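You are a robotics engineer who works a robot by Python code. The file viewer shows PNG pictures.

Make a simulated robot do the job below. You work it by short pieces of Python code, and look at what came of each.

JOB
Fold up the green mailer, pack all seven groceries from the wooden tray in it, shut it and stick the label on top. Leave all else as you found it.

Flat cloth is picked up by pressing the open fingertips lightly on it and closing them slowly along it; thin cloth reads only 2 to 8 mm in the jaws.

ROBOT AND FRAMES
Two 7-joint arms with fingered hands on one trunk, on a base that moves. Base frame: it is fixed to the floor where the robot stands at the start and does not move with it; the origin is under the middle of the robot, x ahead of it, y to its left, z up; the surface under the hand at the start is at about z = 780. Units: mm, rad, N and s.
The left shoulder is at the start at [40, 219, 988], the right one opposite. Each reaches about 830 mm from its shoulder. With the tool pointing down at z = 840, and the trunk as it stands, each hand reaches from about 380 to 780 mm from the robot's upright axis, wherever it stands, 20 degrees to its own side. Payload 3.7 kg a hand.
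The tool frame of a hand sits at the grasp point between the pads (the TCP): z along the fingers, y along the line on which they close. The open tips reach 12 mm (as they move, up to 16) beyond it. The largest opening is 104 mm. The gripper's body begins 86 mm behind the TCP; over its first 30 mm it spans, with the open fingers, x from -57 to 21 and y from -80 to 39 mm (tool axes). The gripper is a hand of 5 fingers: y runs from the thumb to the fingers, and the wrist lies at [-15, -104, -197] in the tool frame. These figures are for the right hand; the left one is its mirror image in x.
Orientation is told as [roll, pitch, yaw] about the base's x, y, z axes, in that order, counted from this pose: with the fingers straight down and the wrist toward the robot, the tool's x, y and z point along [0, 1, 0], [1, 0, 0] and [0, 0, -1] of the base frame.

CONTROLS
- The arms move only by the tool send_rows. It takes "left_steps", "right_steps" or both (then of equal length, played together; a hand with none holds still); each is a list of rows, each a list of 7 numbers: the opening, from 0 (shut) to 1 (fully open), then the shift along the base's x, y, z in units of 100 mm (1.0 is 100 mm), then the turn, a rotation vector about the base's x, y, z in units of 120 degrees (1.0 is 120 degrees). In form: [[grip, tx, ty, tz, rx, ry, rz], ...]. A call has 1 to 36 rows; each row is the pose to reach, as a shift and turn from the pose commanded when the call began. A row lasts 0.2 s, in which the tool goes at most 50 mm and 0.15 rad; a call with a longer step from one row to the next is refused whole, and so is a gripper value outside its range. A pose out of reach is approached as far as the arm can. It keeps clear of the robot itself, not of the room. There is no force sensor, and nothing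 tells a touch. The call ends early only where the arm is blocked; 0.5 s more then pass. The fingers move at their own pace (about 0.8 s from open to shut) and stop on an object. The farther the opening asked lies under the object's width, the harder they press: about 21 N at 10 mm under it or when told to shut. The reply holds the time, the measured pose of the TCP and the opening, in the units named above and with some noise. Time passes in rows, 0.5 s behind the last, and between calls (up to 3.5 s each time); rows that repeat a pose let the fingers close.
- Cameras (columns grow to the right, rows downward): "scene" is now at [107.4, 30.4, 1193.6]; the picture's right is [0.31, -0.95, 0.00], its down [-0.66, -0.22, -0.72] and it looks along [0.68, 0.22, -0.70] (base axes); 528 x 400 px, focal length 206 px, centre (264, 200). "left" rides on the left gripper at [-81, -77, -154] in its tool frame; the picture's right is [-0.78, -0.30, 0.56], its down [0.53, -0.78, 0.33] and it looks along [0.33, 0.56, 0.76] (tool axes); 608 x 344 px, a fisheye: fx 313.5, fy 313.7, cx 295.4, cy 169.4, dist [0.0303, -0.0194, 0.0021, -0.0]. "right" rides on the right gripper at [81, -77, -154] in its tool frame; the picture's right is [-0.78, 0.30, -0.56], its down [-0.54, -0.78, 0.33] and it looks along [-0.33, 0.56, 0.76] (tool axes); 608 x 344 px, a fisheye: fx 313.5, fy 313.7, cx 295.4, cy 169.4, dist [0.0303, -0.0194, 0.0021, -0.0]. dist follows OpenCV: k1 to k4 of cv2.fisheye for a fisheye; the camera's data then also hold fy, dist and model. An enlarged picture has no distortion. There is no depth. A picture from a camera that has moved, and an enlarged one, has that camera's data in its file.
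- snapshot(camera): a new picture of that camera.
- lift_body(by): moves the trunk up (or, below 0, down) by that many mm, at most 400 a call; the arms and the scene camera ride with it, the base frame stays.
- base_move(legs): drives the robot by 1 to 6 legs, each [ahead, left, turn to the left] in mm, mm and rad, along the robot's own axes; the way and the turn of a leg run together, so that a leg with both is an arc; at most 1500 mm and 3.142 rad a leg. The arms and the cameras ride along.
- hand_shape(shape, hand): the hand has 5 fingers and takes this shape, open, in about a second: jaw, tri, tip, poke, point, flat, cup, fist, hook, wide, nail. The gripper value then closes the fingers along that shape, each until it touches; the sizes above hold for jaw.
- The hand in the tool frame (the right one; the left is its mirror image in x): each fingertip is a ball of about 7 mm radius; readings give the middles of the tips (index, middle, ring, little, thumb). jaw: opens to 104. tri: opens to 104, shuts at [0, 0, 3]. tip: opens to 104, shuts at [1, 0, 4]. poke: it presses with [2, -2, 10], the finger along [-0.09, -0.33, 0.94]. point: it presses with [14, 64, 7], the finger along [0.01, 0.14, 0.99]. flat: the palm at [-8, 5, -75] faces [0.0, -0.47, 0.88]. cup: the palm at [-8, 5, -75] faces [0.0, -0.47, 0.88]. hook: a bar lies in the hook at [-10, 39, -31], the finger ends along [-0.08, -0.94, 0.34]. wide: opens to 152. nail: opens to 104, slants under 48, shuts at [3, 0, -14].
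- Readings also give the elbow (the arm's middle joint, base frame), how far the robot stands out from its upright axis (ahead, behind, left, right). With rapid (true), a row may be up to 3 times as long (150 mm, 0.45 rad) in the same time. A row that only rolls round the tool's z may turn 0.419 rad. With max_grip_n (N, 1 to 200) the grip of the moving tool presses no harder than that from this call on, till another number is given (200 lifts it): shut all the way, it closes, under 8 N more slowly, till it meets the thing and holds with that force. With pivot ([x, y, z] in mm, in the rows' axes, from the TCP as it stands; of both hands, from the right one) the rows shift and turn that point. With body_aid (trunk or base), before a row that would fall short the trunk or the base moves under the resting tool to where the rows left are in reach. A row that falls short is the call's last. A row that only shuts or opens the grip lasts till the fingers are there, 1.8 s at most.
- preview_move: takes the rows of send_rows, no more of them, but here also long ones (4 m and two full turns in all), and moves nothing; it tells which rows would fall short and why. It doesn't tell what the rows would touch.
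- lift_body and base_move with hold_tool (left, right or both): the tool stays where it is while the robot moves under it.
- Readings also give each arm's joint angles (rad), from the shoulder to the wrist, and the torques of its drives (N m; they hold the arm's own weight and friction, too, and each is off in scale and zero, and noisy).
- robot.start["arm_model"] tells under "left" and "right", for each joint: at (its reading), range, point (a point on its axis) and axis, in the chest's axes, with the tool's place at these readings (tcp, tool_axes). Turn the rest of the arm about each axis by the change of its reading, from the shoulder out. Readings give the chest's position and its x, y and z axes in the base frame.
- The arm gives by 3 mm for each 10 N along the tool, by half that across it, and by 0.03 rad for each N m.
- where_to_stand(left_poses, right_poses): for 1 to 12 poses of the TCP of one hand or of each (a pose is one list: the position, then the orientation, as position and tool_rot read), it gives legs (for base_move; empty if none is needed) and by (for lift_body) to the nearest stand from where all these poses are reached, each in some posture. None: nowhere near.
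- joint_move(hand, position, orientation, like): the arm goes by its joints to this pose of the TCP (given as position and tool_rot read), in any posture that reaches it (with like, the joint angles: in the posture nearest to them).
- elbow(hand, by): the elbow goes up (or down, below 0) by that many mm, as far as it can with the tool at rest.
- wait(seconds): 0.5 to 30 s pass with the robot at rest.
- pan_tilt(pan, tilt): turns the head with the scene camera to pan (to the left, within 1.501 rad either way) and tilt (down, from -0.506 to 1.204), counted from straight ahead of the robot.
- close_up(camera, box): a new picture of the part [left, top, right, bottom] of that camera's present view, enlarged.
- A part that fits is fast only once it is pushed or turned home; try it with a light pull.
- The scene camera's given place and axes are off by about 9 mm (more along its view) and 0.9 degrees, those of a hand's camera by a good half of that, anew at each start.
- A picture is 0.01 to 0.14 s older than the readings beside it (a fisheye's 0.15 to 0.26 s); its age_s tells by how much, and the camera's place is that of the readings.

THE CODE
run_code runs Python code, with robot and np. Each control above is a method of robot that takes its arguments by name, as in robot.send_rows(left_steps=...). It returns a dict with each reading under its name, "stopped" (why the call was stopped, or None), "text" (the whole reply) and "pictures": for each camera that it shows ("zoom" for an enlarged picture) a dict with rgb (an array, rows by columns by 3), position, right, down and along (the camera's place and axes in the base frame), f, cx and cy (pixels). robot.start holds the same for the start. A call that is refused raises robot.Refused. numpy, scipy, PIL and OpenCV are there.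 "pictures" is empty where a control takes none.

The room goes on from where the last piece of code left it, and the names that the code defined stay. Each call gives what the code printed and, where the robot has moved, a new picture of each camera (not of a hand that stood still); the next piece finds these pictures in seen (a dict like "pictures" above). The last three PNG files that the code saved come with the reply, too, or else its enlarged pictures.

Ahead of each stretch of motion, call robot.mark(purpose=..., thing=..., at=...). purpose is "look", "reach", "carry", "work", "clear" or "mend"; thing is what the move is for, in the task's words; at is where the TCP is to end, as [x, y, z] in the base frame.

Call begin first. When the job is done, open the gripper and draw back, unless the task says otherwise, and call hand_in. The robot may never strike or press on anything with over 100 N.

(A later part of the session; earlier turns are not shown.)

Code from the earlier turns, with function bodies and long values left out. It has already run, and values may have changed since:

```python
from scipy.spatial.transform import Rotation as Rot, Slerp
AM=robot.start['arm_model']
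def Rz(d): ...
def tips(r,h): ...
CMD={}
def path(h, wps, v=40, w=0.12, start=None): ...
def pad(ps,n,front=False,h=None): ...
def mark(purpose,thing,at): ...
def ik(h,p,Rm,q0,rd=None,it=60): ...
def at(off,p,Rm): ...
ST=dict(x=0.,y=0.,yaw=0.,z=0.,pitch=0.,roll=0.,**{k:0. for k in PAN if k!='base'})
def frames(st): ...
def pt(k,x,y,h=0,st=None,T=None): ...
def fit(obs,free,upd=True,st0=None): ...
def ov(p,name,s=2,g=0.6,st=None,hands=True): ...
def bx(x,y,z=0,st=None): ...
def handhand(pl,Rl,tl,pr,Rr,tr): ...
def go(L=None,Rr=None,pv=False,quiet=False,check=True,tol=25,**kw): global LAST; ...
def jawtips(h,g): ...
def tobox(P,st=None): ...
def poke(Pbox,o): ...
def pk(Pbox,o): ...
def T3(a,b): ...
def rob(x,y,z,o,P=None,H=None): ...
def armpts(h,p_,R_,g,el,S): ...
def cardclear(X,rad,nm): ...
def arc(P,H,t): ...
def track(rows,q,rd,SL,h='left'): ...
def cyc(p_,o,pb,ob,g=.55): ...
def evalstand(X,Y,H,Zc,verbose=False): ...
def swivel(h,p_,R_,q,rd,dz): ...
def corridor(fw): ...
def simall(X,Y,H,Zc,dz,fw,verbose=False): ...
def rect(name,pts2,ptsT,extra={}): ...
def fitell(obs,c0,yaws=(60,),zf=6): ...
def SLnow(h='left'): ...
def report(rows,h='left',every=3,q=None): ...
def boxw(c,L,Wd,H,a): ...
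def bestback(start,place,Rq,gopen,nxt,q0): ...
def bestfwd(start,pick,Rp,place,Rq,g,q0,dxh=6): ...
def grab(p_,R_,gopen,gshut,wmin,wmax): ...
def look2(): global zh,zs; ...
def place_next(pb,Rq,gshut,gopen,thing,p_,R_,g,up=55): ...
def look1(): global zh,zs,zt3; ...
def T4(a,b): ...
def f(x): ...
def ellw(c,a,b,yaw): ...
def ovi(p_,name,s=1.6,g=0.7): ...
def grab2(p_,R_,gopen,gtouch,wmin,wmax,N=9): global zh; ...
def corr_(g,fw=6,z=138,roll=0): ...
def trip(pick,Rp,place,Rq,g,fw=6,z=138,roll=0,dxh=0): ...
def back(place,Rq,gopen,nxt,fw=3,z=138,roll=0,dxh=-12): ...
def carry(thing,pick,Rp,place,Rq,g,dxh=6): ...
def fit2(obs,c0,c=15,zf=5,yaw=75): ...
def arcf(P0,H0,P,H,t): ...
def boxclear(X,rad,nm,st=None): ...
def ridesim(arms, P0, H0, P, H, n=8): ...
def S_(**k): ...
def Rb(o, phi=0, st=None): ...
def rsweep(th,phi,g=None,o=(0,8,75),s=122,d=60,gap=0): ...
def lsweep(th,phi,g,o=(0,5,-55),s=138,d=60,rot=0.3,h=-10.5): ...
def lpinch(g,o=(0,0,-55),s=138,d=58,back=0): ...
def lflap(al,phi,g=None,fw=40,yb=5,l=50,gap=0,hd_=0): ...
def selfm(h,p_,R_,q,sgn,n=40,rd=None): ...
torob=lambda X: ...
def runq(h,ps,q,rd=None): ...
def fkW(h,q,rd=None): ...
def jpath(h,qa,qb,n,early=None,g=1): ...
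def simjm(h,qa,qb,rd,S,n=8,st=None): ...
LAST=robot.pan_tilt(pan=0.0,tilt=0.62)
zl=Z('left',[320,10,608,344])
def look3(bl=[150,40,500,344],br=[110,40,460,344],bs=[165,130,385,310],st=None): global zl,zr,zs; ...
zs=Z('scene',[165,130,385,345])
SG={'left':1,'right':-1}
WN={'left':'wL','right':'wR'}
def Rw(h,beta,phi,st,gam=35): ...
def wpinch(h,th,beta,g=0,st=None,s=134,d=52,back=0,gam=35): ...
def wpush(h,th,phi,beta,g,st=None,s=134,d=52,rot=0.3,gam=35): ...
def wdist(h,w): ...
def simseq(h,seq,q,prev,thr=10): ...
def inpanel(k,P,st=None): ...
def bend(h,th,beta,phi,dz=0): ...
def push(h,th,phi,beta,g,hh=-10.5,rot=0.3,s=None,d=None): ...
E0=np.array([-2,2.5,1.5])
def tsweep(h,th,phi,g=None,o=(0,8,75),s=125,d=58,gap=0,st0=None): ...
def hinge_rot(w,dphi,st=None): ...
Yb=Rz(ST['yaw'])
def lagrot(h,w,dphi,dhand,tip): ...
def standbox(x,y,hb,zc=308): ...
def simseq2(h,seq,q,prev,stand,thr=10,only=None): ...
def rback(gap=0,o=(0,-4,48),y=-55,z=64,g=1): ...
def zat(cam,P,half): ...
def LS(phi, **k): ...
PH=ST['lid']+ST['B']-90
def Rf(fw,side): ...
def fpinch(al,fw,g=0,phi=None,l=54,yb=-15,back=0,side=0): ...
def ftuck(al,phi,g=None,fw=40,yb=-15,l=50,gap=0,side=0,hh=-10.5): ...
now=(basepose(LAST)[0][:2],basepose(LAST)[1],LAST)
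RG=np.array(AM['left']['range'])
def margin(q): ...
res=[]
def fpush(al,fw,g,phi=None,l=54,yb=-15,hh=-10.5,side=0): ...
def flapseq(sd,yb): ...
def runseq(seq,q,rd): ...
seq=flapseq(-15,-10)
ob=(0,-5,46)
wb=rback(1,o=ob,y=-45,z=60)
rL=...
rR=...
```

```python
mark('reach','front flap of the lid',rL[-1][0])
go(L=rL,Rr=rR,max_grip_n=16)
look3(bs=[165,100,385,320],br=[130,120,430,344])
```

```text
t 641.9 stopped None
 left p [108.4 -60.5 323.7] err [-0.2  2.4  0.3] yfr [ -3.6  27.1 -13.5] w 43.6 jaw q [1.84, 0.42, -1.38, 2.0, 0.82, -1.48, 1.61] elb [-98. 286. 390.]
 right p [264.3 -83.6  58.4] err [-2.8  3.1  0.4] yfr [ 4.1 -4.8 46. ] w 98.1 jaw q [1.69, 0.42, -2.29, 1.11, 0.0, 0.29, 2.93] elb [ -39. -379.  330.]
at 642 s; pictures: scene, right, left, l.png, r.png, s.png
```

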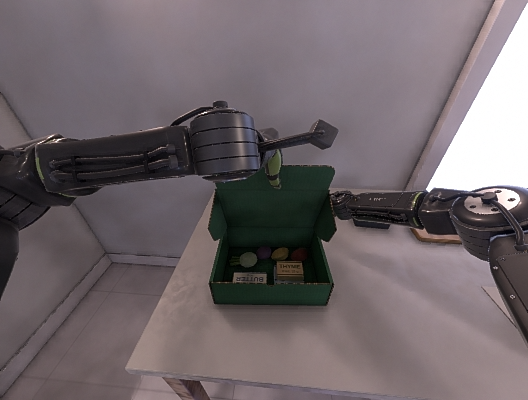

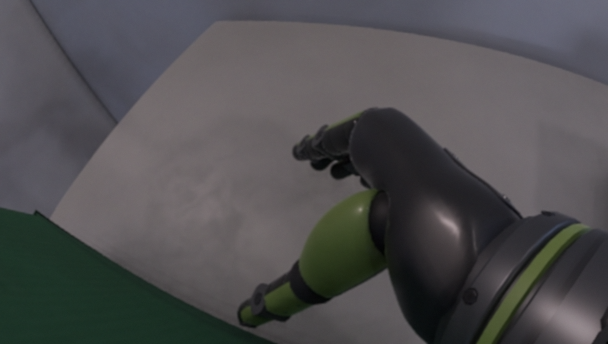

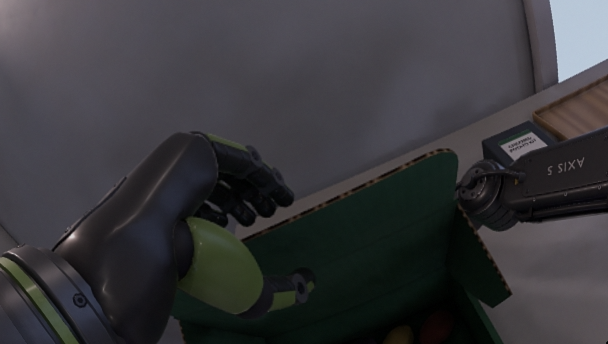

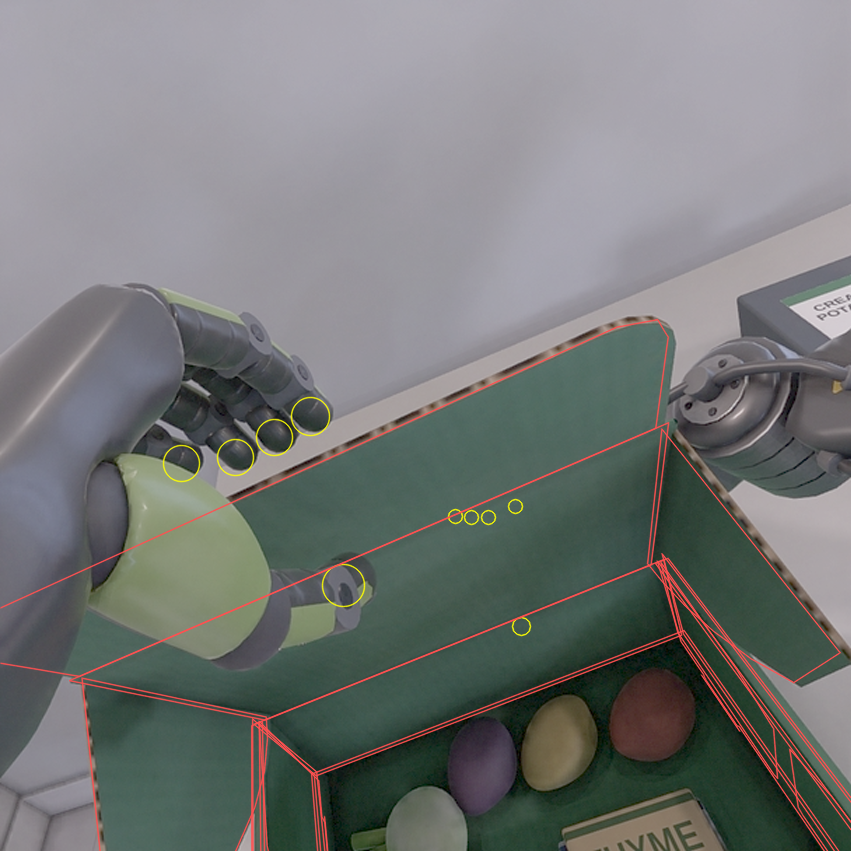

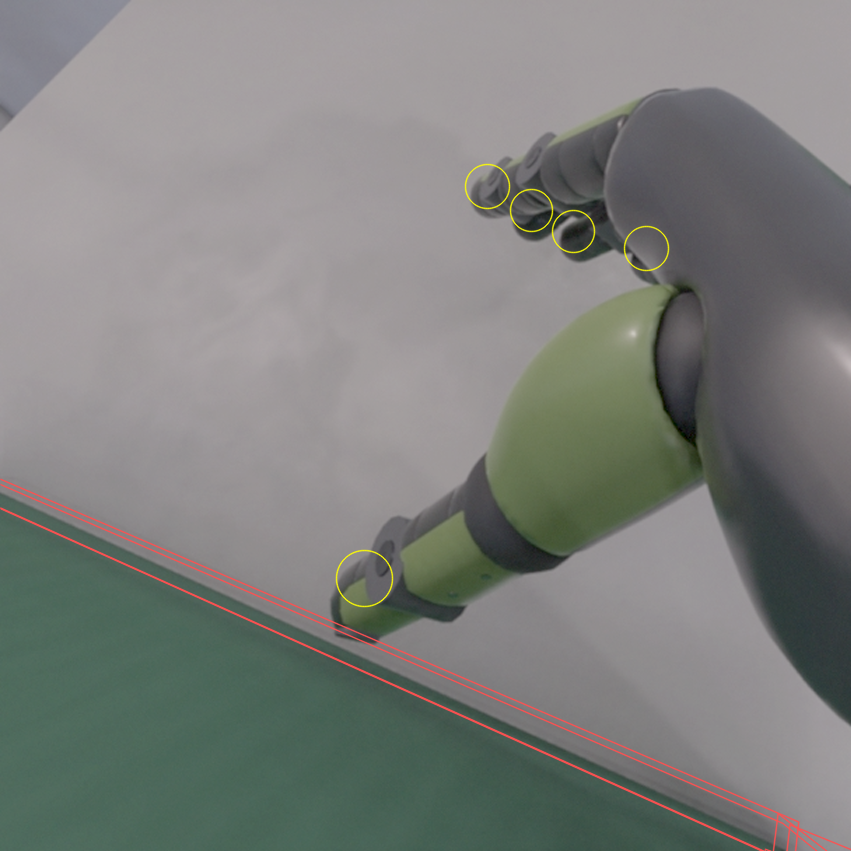

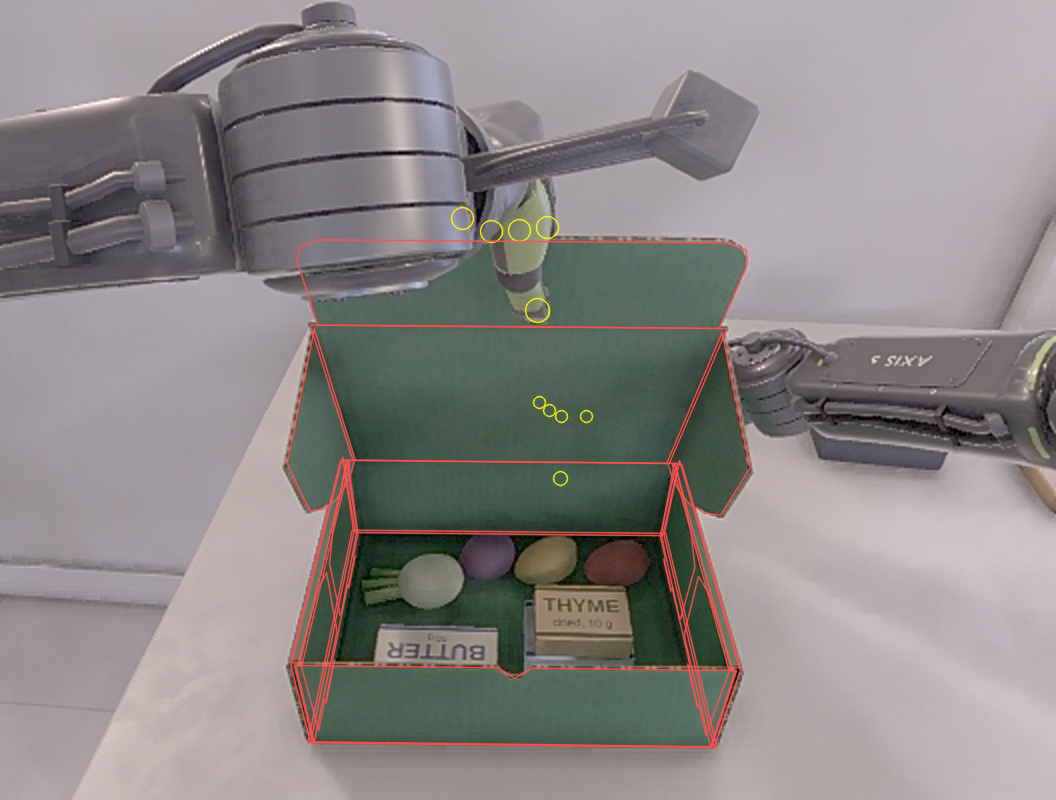

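```python
k=dict(side=-15,yb=-10)
w0=fpinch(2,26,0,**k)[0]
rL=path('left',[(*w0,3)])+[w0]+[fpinch(a,f,0,phi=p_,**k)[0] for a,f,p_ in [(8,31,20),(17,37,20.5),(27,43,21),(37,49,21.5),(47,54,22),(56,58,22.5),(62,60,23)]]
rR=path('right',[(*rback(-3,o=ob,y=-45,z=60),2)])
mark('work','front flap of the lid',rL[-1][0])
go(L=rL,Rr=rR,max_grip_n=16)
ST.update(LS(23,flap=60));look3(bs=[165,100,385,320],br=[130,120,430,344])
```

```text
t 645.5 stopped None
 left p [ 58.7 -63.7 280.3] err [-4.5  2.1  7.7] yfr [-10.1  62.1  -6.8] w 0.0 jaw q [1.72, 0.35, -1.82, 2.36, -0.15, -1.8, 1.9] elb [-78. 266. 350.]
 right p [258.7 -85.1  57.2] err [-4.4  1.9 -0.8] yfr [ 4.1 -4.8 46. ] w 99.2 jaw q [1.7, 0.42, -2.29, 1.13, 0.0, 0.27, 2.93] elb [ -40. -381.  330.]
at 645 s; pictures: scene, right, left, l.png, r.png, s.png
```

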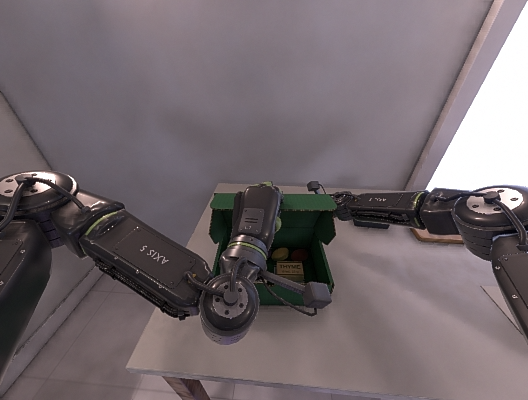

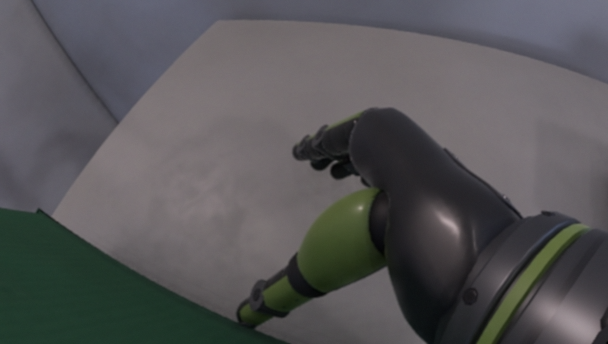

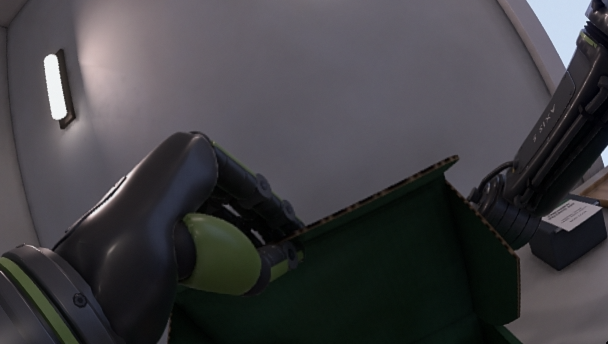

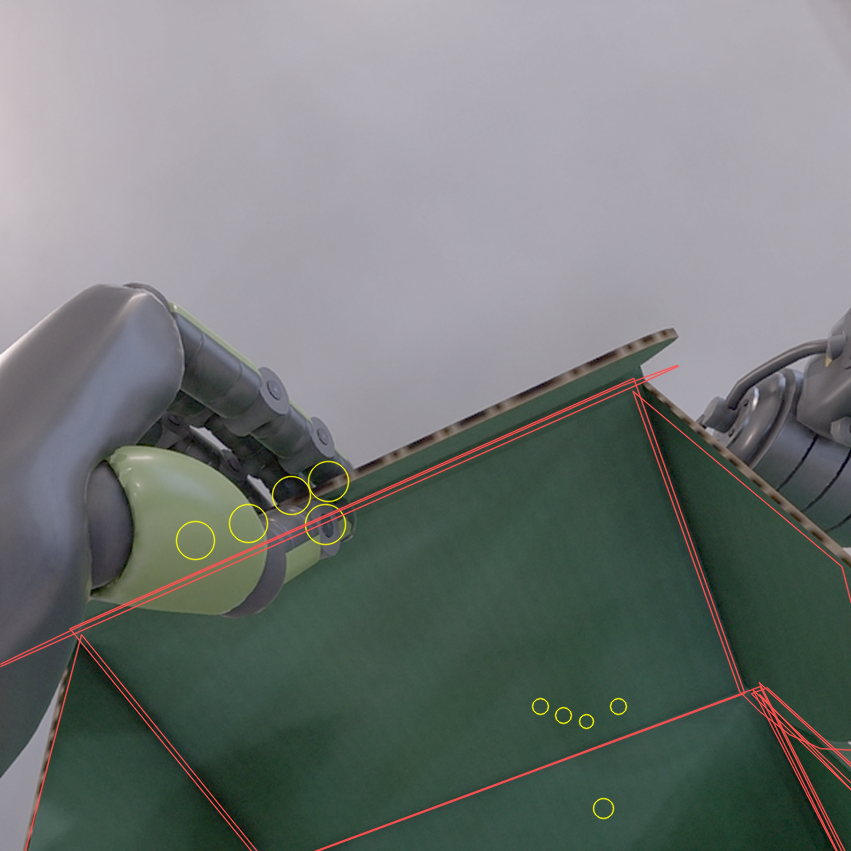

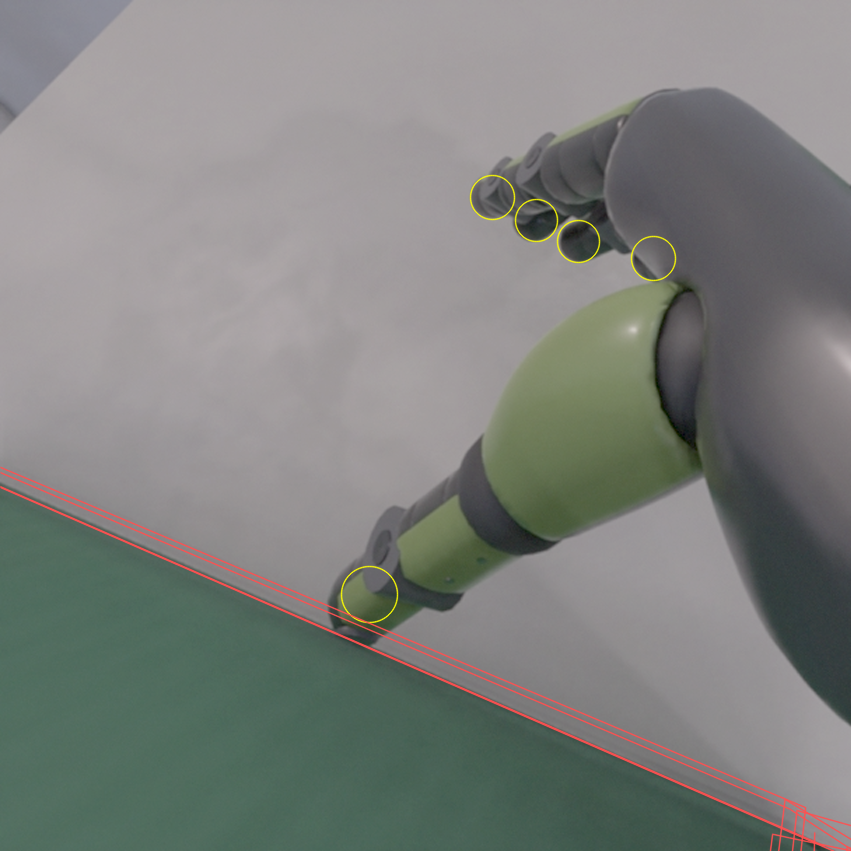

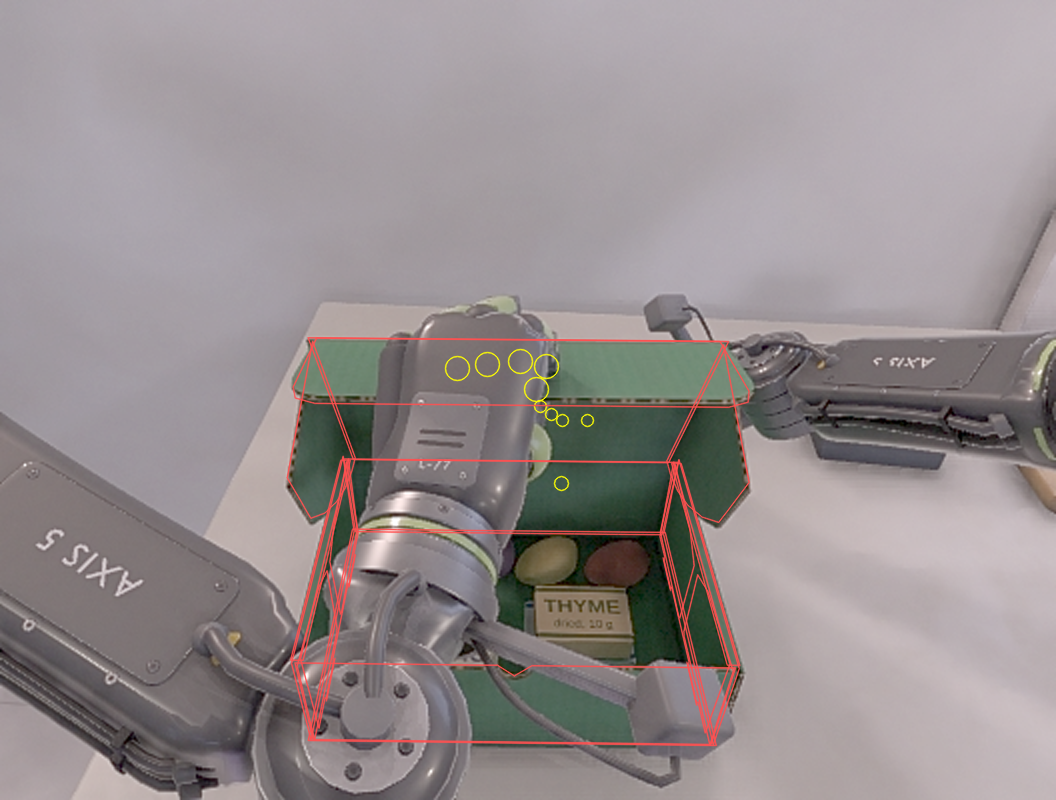

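```python
st=dict(ST);print((inpanel('flap',tips(LAST,'left'))-[378,0,1.5]).round(1).tolist())
rL=[fpush(a,f,g,phi=p_,hh=hh,l=55,**k)[0] for a,f,g,p_,hh in [(66,60,0.08,23,-8),(73,59,0.18,23.5,-8.5),(81,57,0.27,24,-9),(89,54,0.34,24.5,-9),(97,50,0.38,25,-9),(104,46,0.4,25,-9),(108,44,0.4,25,-9)]]
pv=CMD['left']
for x in rL: print((x[0]-pv[0]).round(1),round(Rot.from_matrix(x[1]@pv[1].T).magnitude(),3));pv=x
go(L=rL,max_grip_n=16)
ST.update(LS(25,flap=100,wL=84,wR=84));look3(bs=[165,100,385,320],br=[130,120,430,344])
```

```text
[[56.5, -14.7, -9.6], [52.3, 0.0, -10.7], [51.6, 18.4, -8.1], [59.3, 35.2, -9.8], [61.2, -9.4, 2.7]]
[-7.  -0.3 -6.6] 0.0
[ -4.7  -0.3 -11.6] 0.017
[ -3.9  -0.3 -11.9] 0.035
[ -2.7  -0.2 -10.9] 0.052
[-1.1 -0.1 -8.8] 0.07
[ 1.3  0.1 -5.3] 0.07
[ 1.5  0.1 -2.5] 0.035
t 647.3 stopped None
 left p [ 43.8 -64.8 218.6] err [-2.7  2.1  3.6] yfr [ -7.3  45.7 -10.7] w 42.8 jaw q [1.6, 0.36, -1.74, 2.39, 0.06, -1.79, 1.92] elb [-78. 267. 314.]
at 647 s; pictures: scene, left, l.png, r.png, s.png
```

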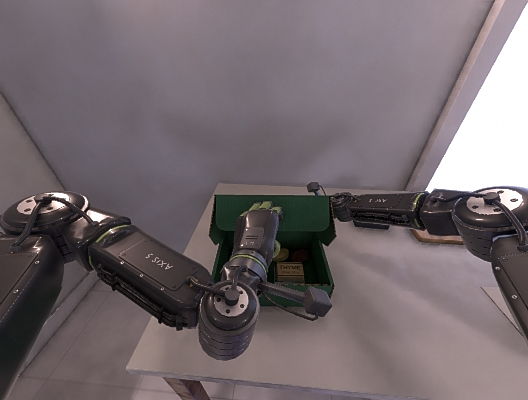

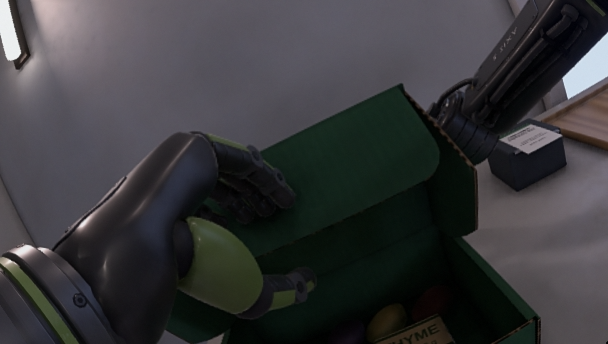

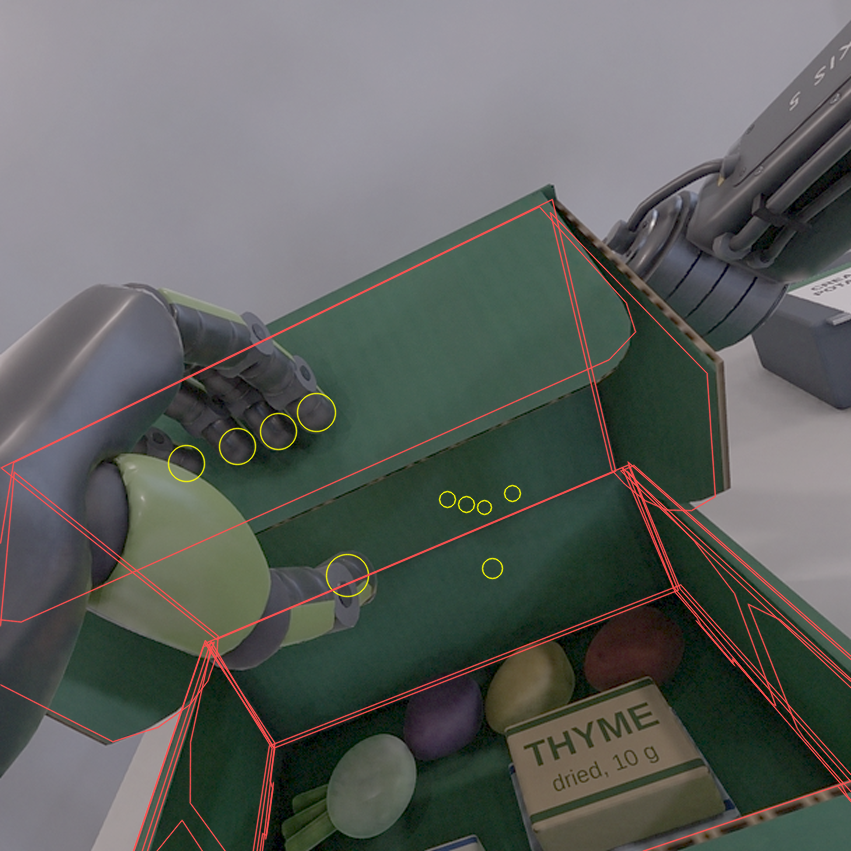

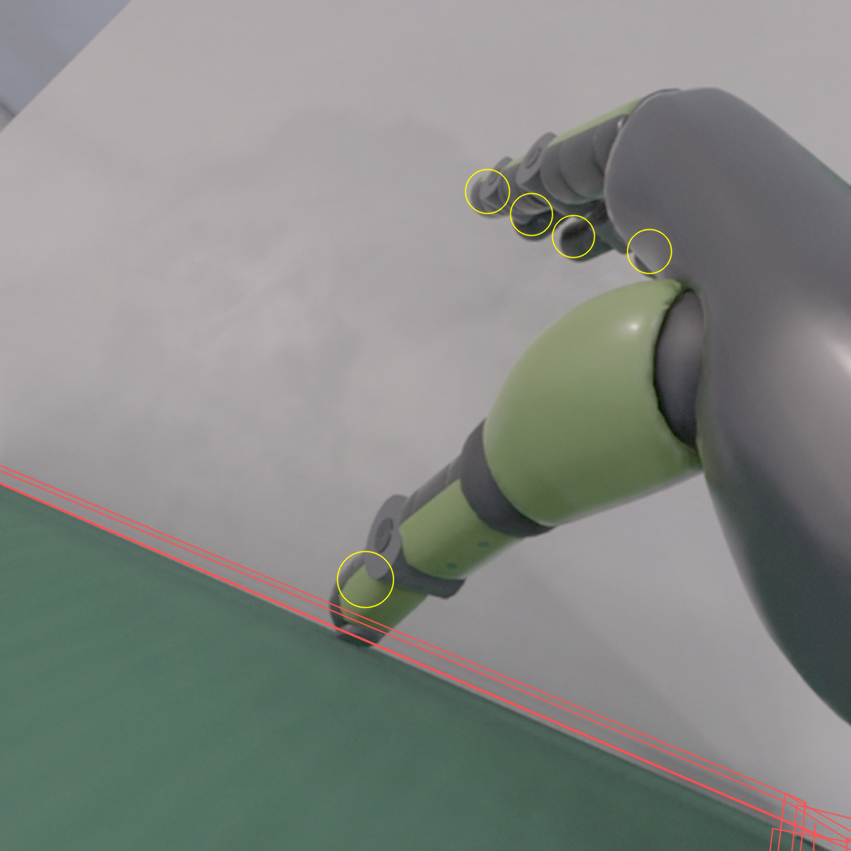

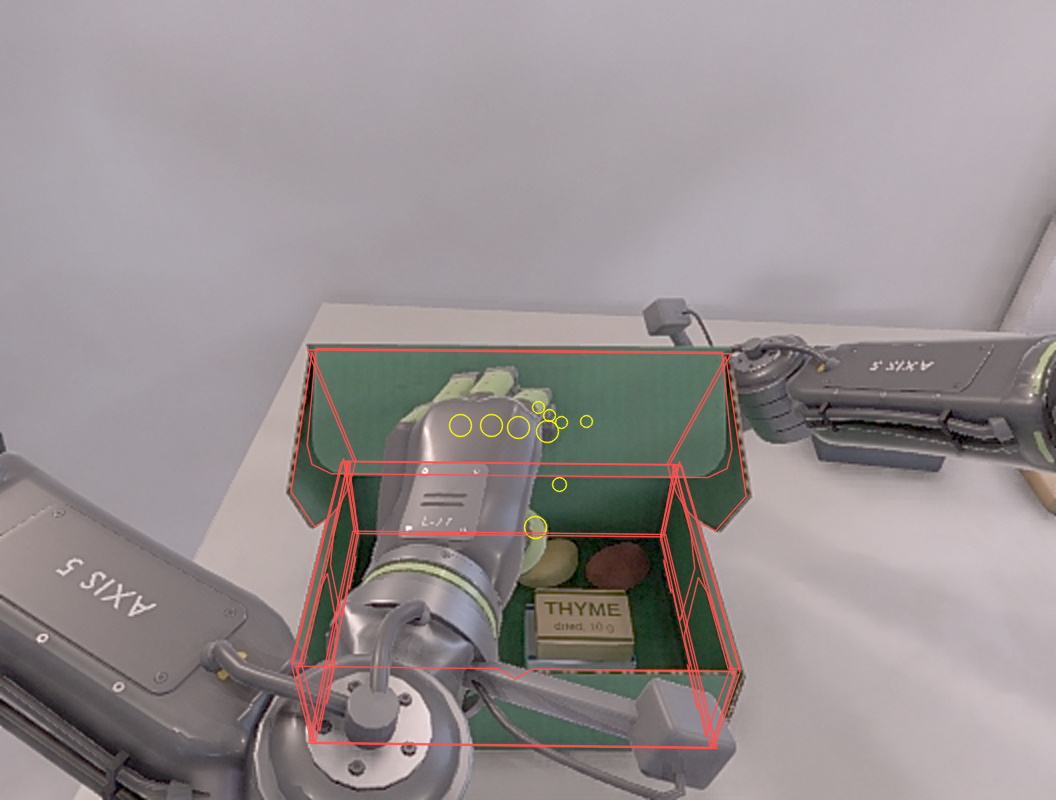

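```python
for al in (100,104,108,112):
    for phi in np.arange(55,90,0.5):
        P=tobox(pt('flap',457.5,0,-3,LS(phi,flap=al)));E=tobox(pt('F',-189.2,20,0))
        if P[2]<E[2]: print(al,'enters at',phi,'gap',round(P[0]-E[0],1));break
def tk(al,phi,gap=0,g=None,l=43,dfw=-34): return ftuck(al,phi,g=g,fw=phi+dfw,yb=-12,l=l,gap=gap,side=-5)
back_=[fpush(a,f,g,phi=p_,hh=-9.5,l=55,**k) for a,f,g,p_ in [(95,42,0.42,24.5),(78,36,0.45,24),(60,29,0.5,23)]]
w=back_[-1][0];S2=LS(22,flap=53,wL=83,wR=83)
mid=[([w[0]+Yb@[2,0,28],Rf(21,-13),0.52],S2),([w[0]+Yb@[14,0,46],Rf(13,-11),0.52],S2),([w[0]+Yb@[42,0,46],Rf(5,-9),0.52],S2)]
dn=[(tk(42,22,g=0.55,dfw=-24)[0],S2),tk(56,22,g=0.57,dfw=-30),tk(72,23,gap=10),tk(90,23,gap=6),tk(105,24,gap=2),tk(116,26)]
cl=[tk(117,p_) for p_ in (31,38,45,52,58)]+[tk(117,65),tk(116,71),tk(112,74)]
simseq2('left',back_+mid+dn+cl,LAST['left_joint angles'],CMD['left'],now,thr=14);
print((inpanel('lid',dn[-1][0][0]+E0+jawtips('left',dn[-1][0][2])@dn[-1][0][1].T,dn[-1][1])-[192.5,0,1.5]).round(1).tolist())
```

```text
100 enters at 67.0 gap -0.3
104 enters at 66.5 gap 5.1
108 enters at 66.0 gap 10.6
112 enters at 66.0 gap 16.1
22 95 [-56. -12. 228.] 0.42 D 267 wr [234.  39. 297.] [ 1.6  0.4 -1.7  2.4  0.2 -1.8  1.9] 0.0 [-151.  326.  324.] 530 ['flap:f0_8=-0', 'flap:f1_8=-5', 'flap:f2_8=-5', 'flap:f3_8=6']
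22 78 [-61. -12. 246.] 0.45 D 270 wr [237.  39. 336.] [ 1.7  0.4 -1.5  2.4  0.4 -1.8  1.9] 0.0 [-153.  329.  338.] 536 ['flap:f0_8=0', 'flap:f1_8=-4', 'flap:f2_8=-4', 'flap:f3_8=6']
20 60 [-60. -12. 268.] 0.5 D 287 wr [250.  39. 381.] [ 1.7  0.4 -1.4  2.3  0.6 -1.7  1.8] 0.0 [-156.  333.  353.] 540 ['flap:f0_8=1', 'flap:f1_8=-3', 'flap:f2_8=-3', 'flap:f3_8=6']
20 53 [-58. -12. 296.] 0.52 D 322 wr [269.  32. 435.] [ 1.8  0.4 -1.3  2.2  0.9 -1.7  1.7] 0.0 [-158.  327.  375.] 541 ['flap:f1_8=12', 'flap:f2_8=13']
20 53 [-46. -12. 314.] 0.52 D 367 wr [301.  25. 476.] [ 1.8  0.3 -1.2  2.   1.  -1.7  1.6] 0.0 [-158.  319.  388.] 541 []
20 53 [-18. -12. 314.] 0.52 D 417 wr [353.  18. 496.] [ 1.8  0.3 -1.2  1.8  1.2 -1.7  1.4] 0.0 [-156.  307.  390.] 534 ['flap:th10=11']
20 53 [ 28. -14. 296.] 0.55 D 478 wr [423.   1. 494.] [ 1.8  0.2 -1.3  1.5  1.2 -1.7  1.2] 0.0 [-149.  279.  387.] 516 ['flap:th10=8']
20 56 [ 24. -14. 283.] 0.57 D 491 wr [439.   1. 490.] [ 1.8  0.2 -1.3  1.4  1.3 -1.7  1.2] 0.0 [-147.  273.  381.] 514 ['flap:th10=0']
20 72 [ 16. -14. 267.] 0.54 D 489 wr [442.   1. 478.] [ 1.7  0.2 -1.3  1.4  1.3 -1.7  1.2] 0.0 [-145.  274.  372.] 510 ['lid:f0_8=13', 'lid:f1_8=12', 'lid:f2_8=14', 'flap:th10=-0']
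20 90 [ 17. -14. 253.] 0.55 D 485 wr [443.   1. 465.] [ 1.7  0.2 -1.3  1.5  1.3 -1.7  1.2] 0.0 [-144.  276.  364.] 506 ['lid:f0_8=8', 'lid:f1_8=8', 'lid:f2_8=10', 'flap:th10=-1']
22 105 [ 16. -14. 242.] 0.5 D 477 wr [438.   1. 452.] [ 1.7  0.2 -1.3  1.5  1.2 -1.7  1.3] 0.0 [-144.  280.  358.] 501 ['lid:f0_8=4', 'lid:f1_8=4', 'lid:f2_8=6', 'lid:f3_8=14', 'flap:th10=-1']
24 116 [ 14. -14. 232.] 0.47 D 466 wr [429.   1. 440.] [ 1.7  0.2 -1.3  1.6  1.2 -1.7  1.3] 0.0 [-144.  286.  352.] 497 ['lid:f0_8=2', 'lid:f1_8=2', 'lid:f2_8=4', 'lid:f3_8=12', 'flap:th10=-2']
28 117 [  2. -14. 224.] 0.46 D 437 wr [400.   1. 424.] [ 1.7  0.3 -1.3  1.7  1.1 -1.6  1.4] 0.0 [-145.  296.  348.] 493 ['lid:f0_8=2', 'lid:f1_8=2', 'lid:f2_8=4', 'lid:f3_8=12', 'flap:th10=-2']
36 117 [-13. -14. 211.] 0.46 D 399 wr [361.   1. 399.] [ 1.7  0.3 -1.4  1.9  1.  -1.6  1.5] 0.0 [-147.  305.  342.] 488 ['lid:f0_8=2', 'lid:f1_8=2', 'lid:f2_8=3', 'lid:f3_8=11', 'flap:th10=-2']
42 117 [-26. -14. 197.] 0.46 D 366 wr [326.   2. 369.] [ 1.6  0.3 -1.4  2.   0.8 -1.7  1.6] 0.0 [-147.  309.  335.] 486 ['lid:f0_8=2', 'lid:f1_8=1', 'lid:f2_8=3', 'lid:f3_8=11', 'flap:th10=-2']
50 117 [-37. -14. 182.] 0.46 D 337 wr [295.   2. 335.] [ 1.6  0.3 -1.5  2.1  0.7 -1.7  1.7] 0.0 [-146.  307.  326.] 486 ['lid:f0_8=2', 'lid:f1_8=1', 'lid:f2_8=3', 'lid:f3_8=11', 'flap:th10=-2']
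56 117 [-46. -14. 167.] 0.46 D 319 wr [271.   2. 303.] [ 1.6  0.3 -1.6  2.2  0.5 -1.8  1.8] 0.0 [-144.  301.  317.] 486 ['lid:f0_8=2', 'lid:f1_8=1', 'lid:f2_8=3', 'lid:f3_8=11', 'flap:th10=-2']
62 117 [-53. -14. 149.] 0.46 D 306 wr [248.   2. 263.] [ 1.6  0.2 -1.7  2.2  0.3 -1.8  1.9] 0.0 [-142.  290.  304.] 485 ['lid:f0_8=1', 'lid:f1_8=1', 'lid:f2_8=3', 'lid:f3_8=11', 'flap:th10=-2']
68 116 [-59. -14. 134.] 0.47 D 303 wr [232.   3. 227.] [ 1.5  0.2 -1.9  2.2  0.1 -1.9  2. ] 0.0 [-141.  278.  292.] 483 ['lid:f0_8=1', 'lid:f1_8=1', 'lid:f2_8=3', 'lid:f3_8=11', 'flap:th10=-2']
72 112 [-63. -14. 126.] 0.48 D 303 wr [223.   3. 208.] [ 1.5  0.2 -1.9  2.2  0.1 -2.   2. ] 0.0 [-140.  270.  285.] 483 ['F:th10=6', 'lid:f0_8=1', 'lid:f1_8=1', 'lid:f2_8=2', 'lid:f3_8=11', 'flap:th10=-2']
[[140.5, -17.8, -10.3], [138.6, -1.4, -9.8], [140.9, 15.4, -11.6], [152.1, 31.5, -19.7], [176.1, -12.0, 41.9]]
at 647 s; pictures: none, as the robot has not moved
```

```python
rL=path('left',[x for x,_ in back_+mid+dn],v=48,w=0.145);print(len(rL))
go(L=rL,max_grip_n=10)
ST.update(LS(26,flap=110,wL=84,wR=84));look3(bs=[165,100,385,320],br=[130,120,430,344],bl=[200,100,560,344])
```

```text
13
t 650.4 stopped None
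 left p [110.4 -61.5 238.2] err [0.6 4.2 6.2] yfr [ 4.1 -7.4 -5.3] w 51.1 jaw q [1.7, 0.24, -1.29, 1.57, 1.21, -1.66, 1.3] elb [-65. 231. 356.]
at 650 s; pictures: scene, left, l.png, r.png, s.png
```

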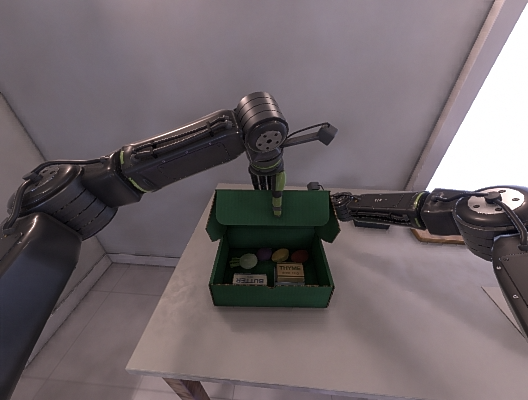

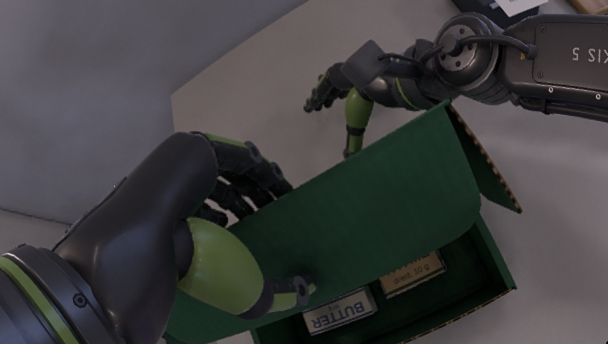

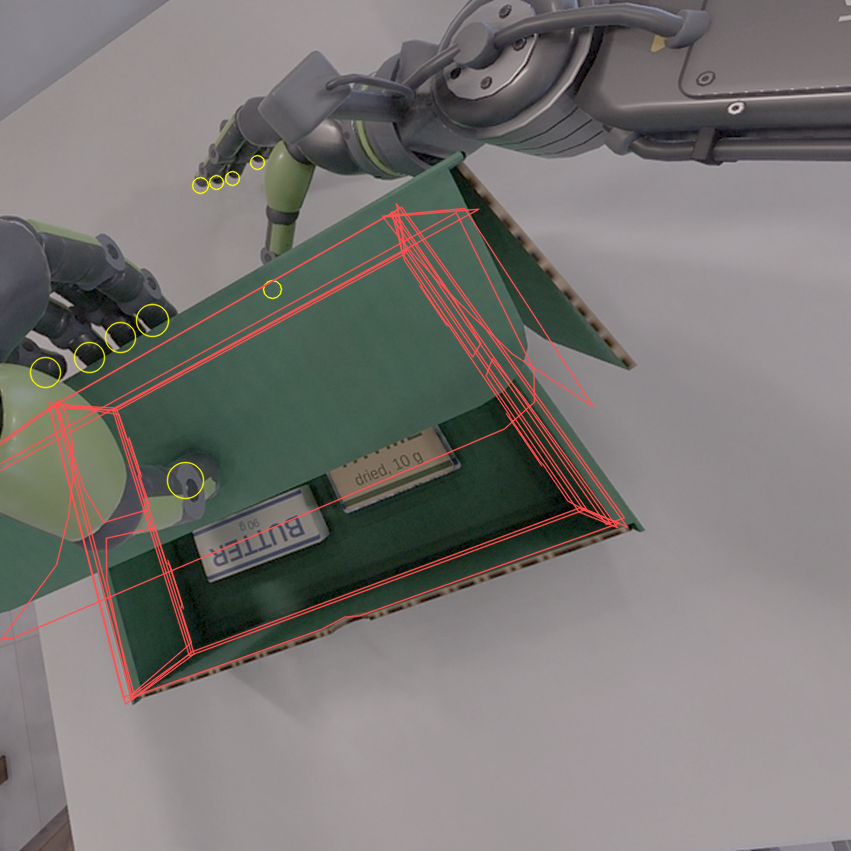

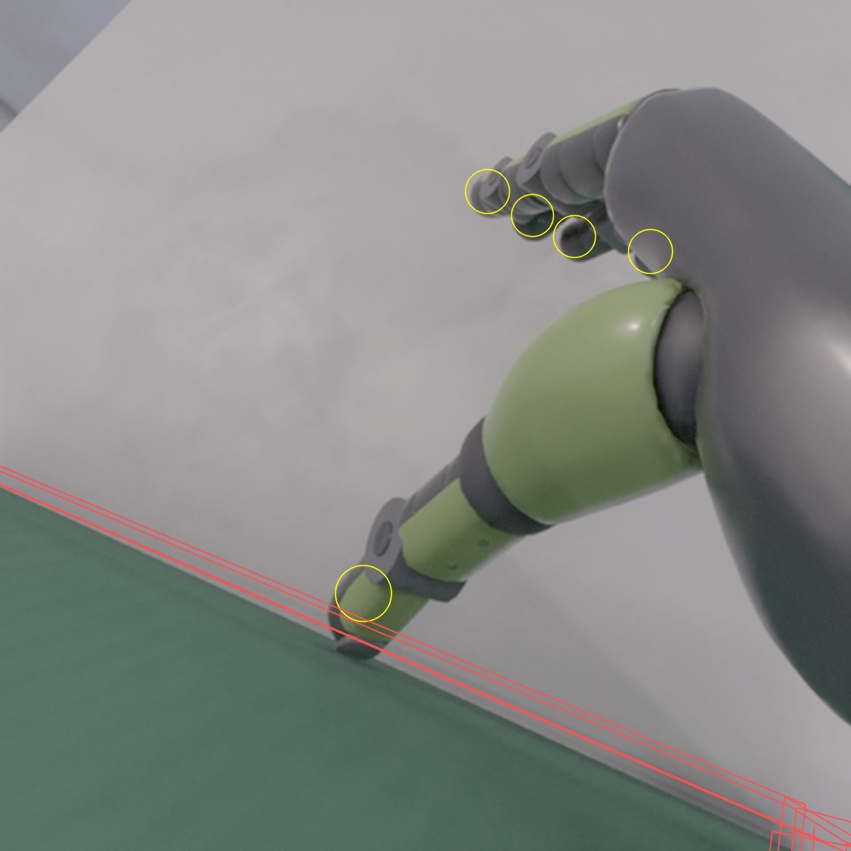

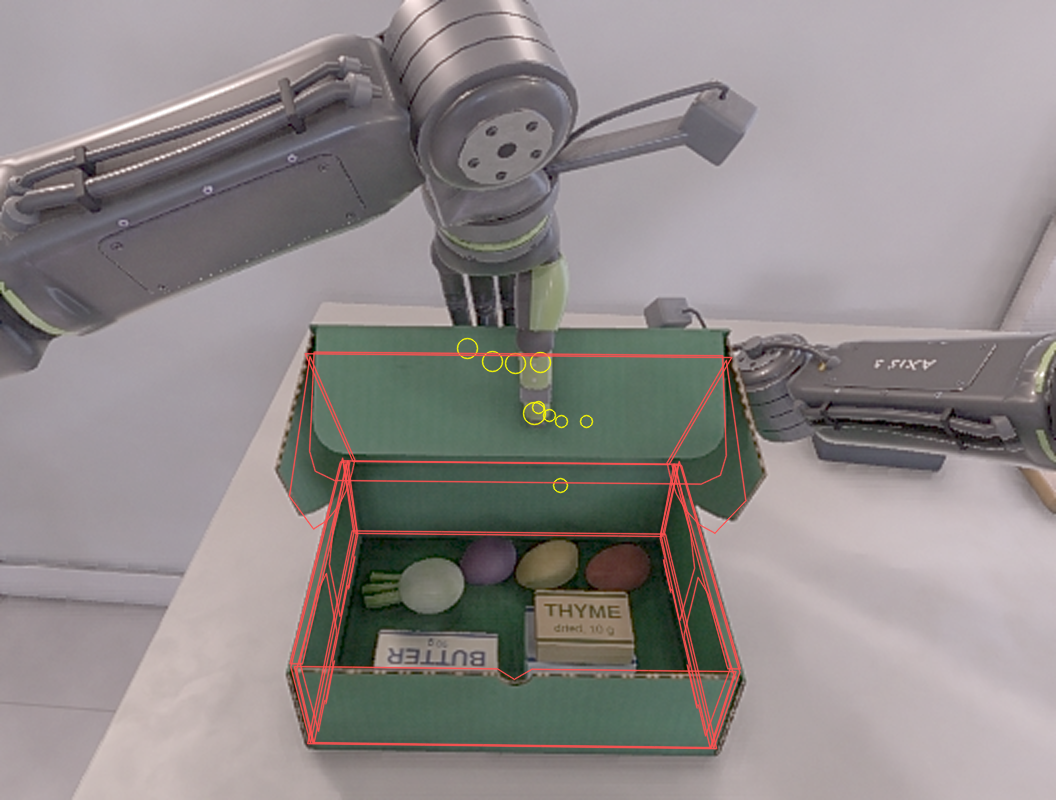

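```python
obs=[(zs,2,{'FLc':(308,747),'FRc':(716,752),'FWl':(291,672),'FWr':(741,677),'notchL':(497,674),'notchR':(532,675),'lidLf':(313,327),'lidRf':(728,330),'wL2':(279,470),'wL1':(301,516),'wR2':(765,474),'wR1':(734,520)}),
 (zl,1.4,{'lidRf':(464,158),'wR2':(631,366),'FWr':(634,527),'FWl':(134,699)})]
ST.update(LS(19,wL=74,wR=74,flap=108));fit(obs,['x','y','yaw','lid','wL','wR']);ov(zs,'s.png',g=0.5)
PH=ST['lid']+ST['B']-90;Yb=Rz(ST['yaw'])
def tsweep(h,th,phi,g=None,o=(0,8,75),s=122,d=58,gap=0):
    st=LS(phi,flap=58);st[WN[h]]=th;P=pt(WN[h],192.5+s,SG[h]*(133+d),-10.5,st);R_=Rb((0,o[1],-SG[h]*o[2]),phi,st);n=-frames(st)['lid'][:3,2]
    if g is None:
        back_=pt('lid',192.5+s,0,-10.5-gap,st);gs=np.linspace(0,1,201)
        g=gs[np.argmin([abs(((at(jawtips(h,gg)[4],P,R_)+jawtips(h,gg)[:3]@R_.T-back_)@n).min()) for gg in gs])]
    return [at(jawtips(h,g)[4],P,R_)-E0*[1,1,0],R_,g],st
S3=LS(PH,flap=58);w=CMD['left'];AP={};SW={}
for h in CMD:
    SW[h]=[tsweep(h,74,PH-1,0.85),tsweep(h,86,PH-2,0.8),tsweep(h,100,PH-2,gap=12),tsweep(h,114,PH-2,gap=5),tsweep(h,128,PH-2,gap=2),tsweep(h,141,PH-2,gap=0),tsweep(h,153,PH-2,gap=0),tsweep(h,162,PH-2,gap=0)]
w1={h:tsweep(h,62,PH-1,0.85)[0] for h in CMD}
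AP['left']=path('left',[(w[0]+Yb@[3,0,12],w[1],0.52,1),(w[0]+Yb@[6,0,30],w[1],0.56,1),(w[0]+Yb@[10,4,55],w[1],0.6,1),(bx(40,60,315),Rb((0,-2,-18),4),0.65),(bx(62,170,290),Rb((0,4,-52),12),0.75),(w1['left'][0]+Yb@[2,24,25],w1['left'][1],0.85),w1['left']],v=45,w=0.14)
AP['right']=path('right',[(CMD['right'][0]+Yb@[12,-10,30],CMD['right'][1],1),(bx(178,-140,145),Rb((0,-3,52),3),0.95),(bx(120,-205,200),Rb((0,4,68),12),0.85),w1['right']],v=42,w=0.13)
n=max(len(AP['left']),len(AP['right']));print(len(AP['left']),len(AP['right']))
for h in CMD:
    q=LAST[h+'_joint angles'];cb=[]
    for x in AP[h]: q,e,el=ik(h,x[0],x[1],q);A=armpts(h,x[0]+E0*[1,1,0],x[1],x[2],el,SLnow(h));cb.append((boxclear(*A,S3),cardclear(*A)[0]))
    print(h,cb);simseq2(h,SW[h][1::2],q,AP[h][-1],now)
rows={h:pad(AP[h],n,front=(h=='right'),h=h)+[x for x,_ in SW[h]] for h in CMD}
go(L=rows['left'],Rr=rows['right'],pv=True);
```

```text
{'x': 91.8, 'y': -54.6, 'yaw': 3.4, 'lid': 17.7, 'wL': 77.9, 'wR': 77.3} res {'FLc': 4.3, 'FRc': 1.8, 'FWl': 3.3, 'FWr': 3.6, 'notchL': 2.1, 'notchR': 1.9, 'lidLf': 2.7, 'lidRf': 1.6, 'wL2': 0.9, 'wL1': 1.2, 'wR2': 3.2, 'wR1': 0.4}
16 9
left [((-10, 'flap:th7'), 503), ((-7, 'flap:th9'), 509), ((2, 'flap:th10'), 522), ((9, 'flap:th10'), 559), ((17, 'flap:th10'), 596), ((24, 'flap:th10'), 632), ((18, 'flap:th10'), 666), ((12, 'flap:th10'), 687), ((6, 'flap:th10'), 708), ((13, 'flap:th10'), 729), ((30, 'lid:th10'), 750), ((30, 'wL:th10'), 756), ((32, 'wL:th10'), 762), ((37, 'wL:th10'), 768), ((41, 'wL:th10'), 775), ((16, 'wL:th10'), 752)]
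16 58 [ 49. 152. 211.] 0.8 D 395 wr [407. 312. 201.] [ 0.6  1.  -0.7  1.9  2.  -0.2  0.3] 0.001 [-332.  486.  166.] 726 ['wL:th10=-3']
16 58 [ 38. 122. 207.] 0.55 D 379 wr [395. 282. 197.] [ 0.8  1.  -1.   1.9  1.9  0.1  0.4] 0.001 [-316.  496.  202.] 698 ['lid:f0_8=7', 'lid:f1_8=8', 'lid:f2_8=8', 'wL:f1_8=10', 'wL:f2_8=8', 'wL:th10=-3']
16 58 [ 41.  97. 208.] 0.37 D 379 wr [399. 257. 198.] [ 1.1  1.  -1.4  1.9  2.1  0.2  0.4] 0.001 [-289.  492.  231.] 676 ['lid:f0_8=2', 'lid:f1_8=3', 'lid:f2_8=2', 'lid:f3_7=1', 'wL:f0_5=8', 'wL:f2_6=7', 'wL:f3_7=1', 'wL:th10=-3']
16 58 [ 49.  83. 210.] 0.2 D 384 wr [407. 243. 200.] [ 1.2  1.  -1.4  1.9  2.2  0.2  0.3] 0.0 [-274.  483.  236.] 666 ['lid:f0_8=2', 'lid:f1_8=2', 'lid:f2_8=2', 'lid:f3_8=2', 'wL:f0_3=8', 'wL:f2_4=7', 'wL:f3_6=3', 'wL:th10=-3']
right [((16, 'B:th10'), 228), ((19, 'lid:th10'), 207), ((25, 'lid:th10'), 192), ((31, 'lid:th10'), 180), ((29, 'lid:th10'), 153), ((39, 'wR:th10'), 131), ((55, 'wR:th10'), 117), ((35, 'wR:th10'), 124), ((15, 'wR:th10'), 134)]
16 58 [  49. -157.  211.] 0.8 D 398 wr [ 398. -354.  201.] [ 0.9  1.2 -1.1  1.9  0.6  0.2  1.8] 0.0 [-331. -494.  236.] 143 ['wR:th10=2']
16 58 [  37. -127.  206.] 0.55 D 380 wr [ 386. -324.  196.] [ 0.7  1.1 -0.9  1.9  0.7  0.1  1.7] 0.0 [-330. -485.  208.] 152 ['lid:f0_8=7', 'lid:f1_8=7', 'lid:f2_8=8', 'wR:f0_8=8', 'wR:f1_8=8', 'wR:f2_8=10', 'wR:th10=1']
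16 58 [  41. -102.  208.] 0.37 D 378 wr [ 391. -299.  197.] [ 0.7  1.  -0.9  1.9  0.7 -0.   1.6] 0.0 [-318. -470.  186.] 143 ['lid:f0_8=2', 'lid:f1_8=2', 'lid:f2_8=2', 'lid:f3_8=1', 'wR:f0_5=7', 'wR:f2_6=6', 'wR:f3_8=1', 'wR:th10=-0']
16 58 [ 49. -88. 210.] 0.2 D 382 wr [ 399. -285.  200.] [ 0.7  1.  -0.9  1.9  0.7 -0.1  1.6] 0.0 [-306. -459.  178.] 137 ['lid:f0_8=2', 'lid:f1_8=2', 'lid:f2_8=2', 'lid:f3_8=1', 'wR:f0_4=8', 'wR:f2_5=6', 'wR:f3_6=2', 'wR:th10=-1']
24 rows every row is in reach
at 650 s; pictures: scene, s.png
```

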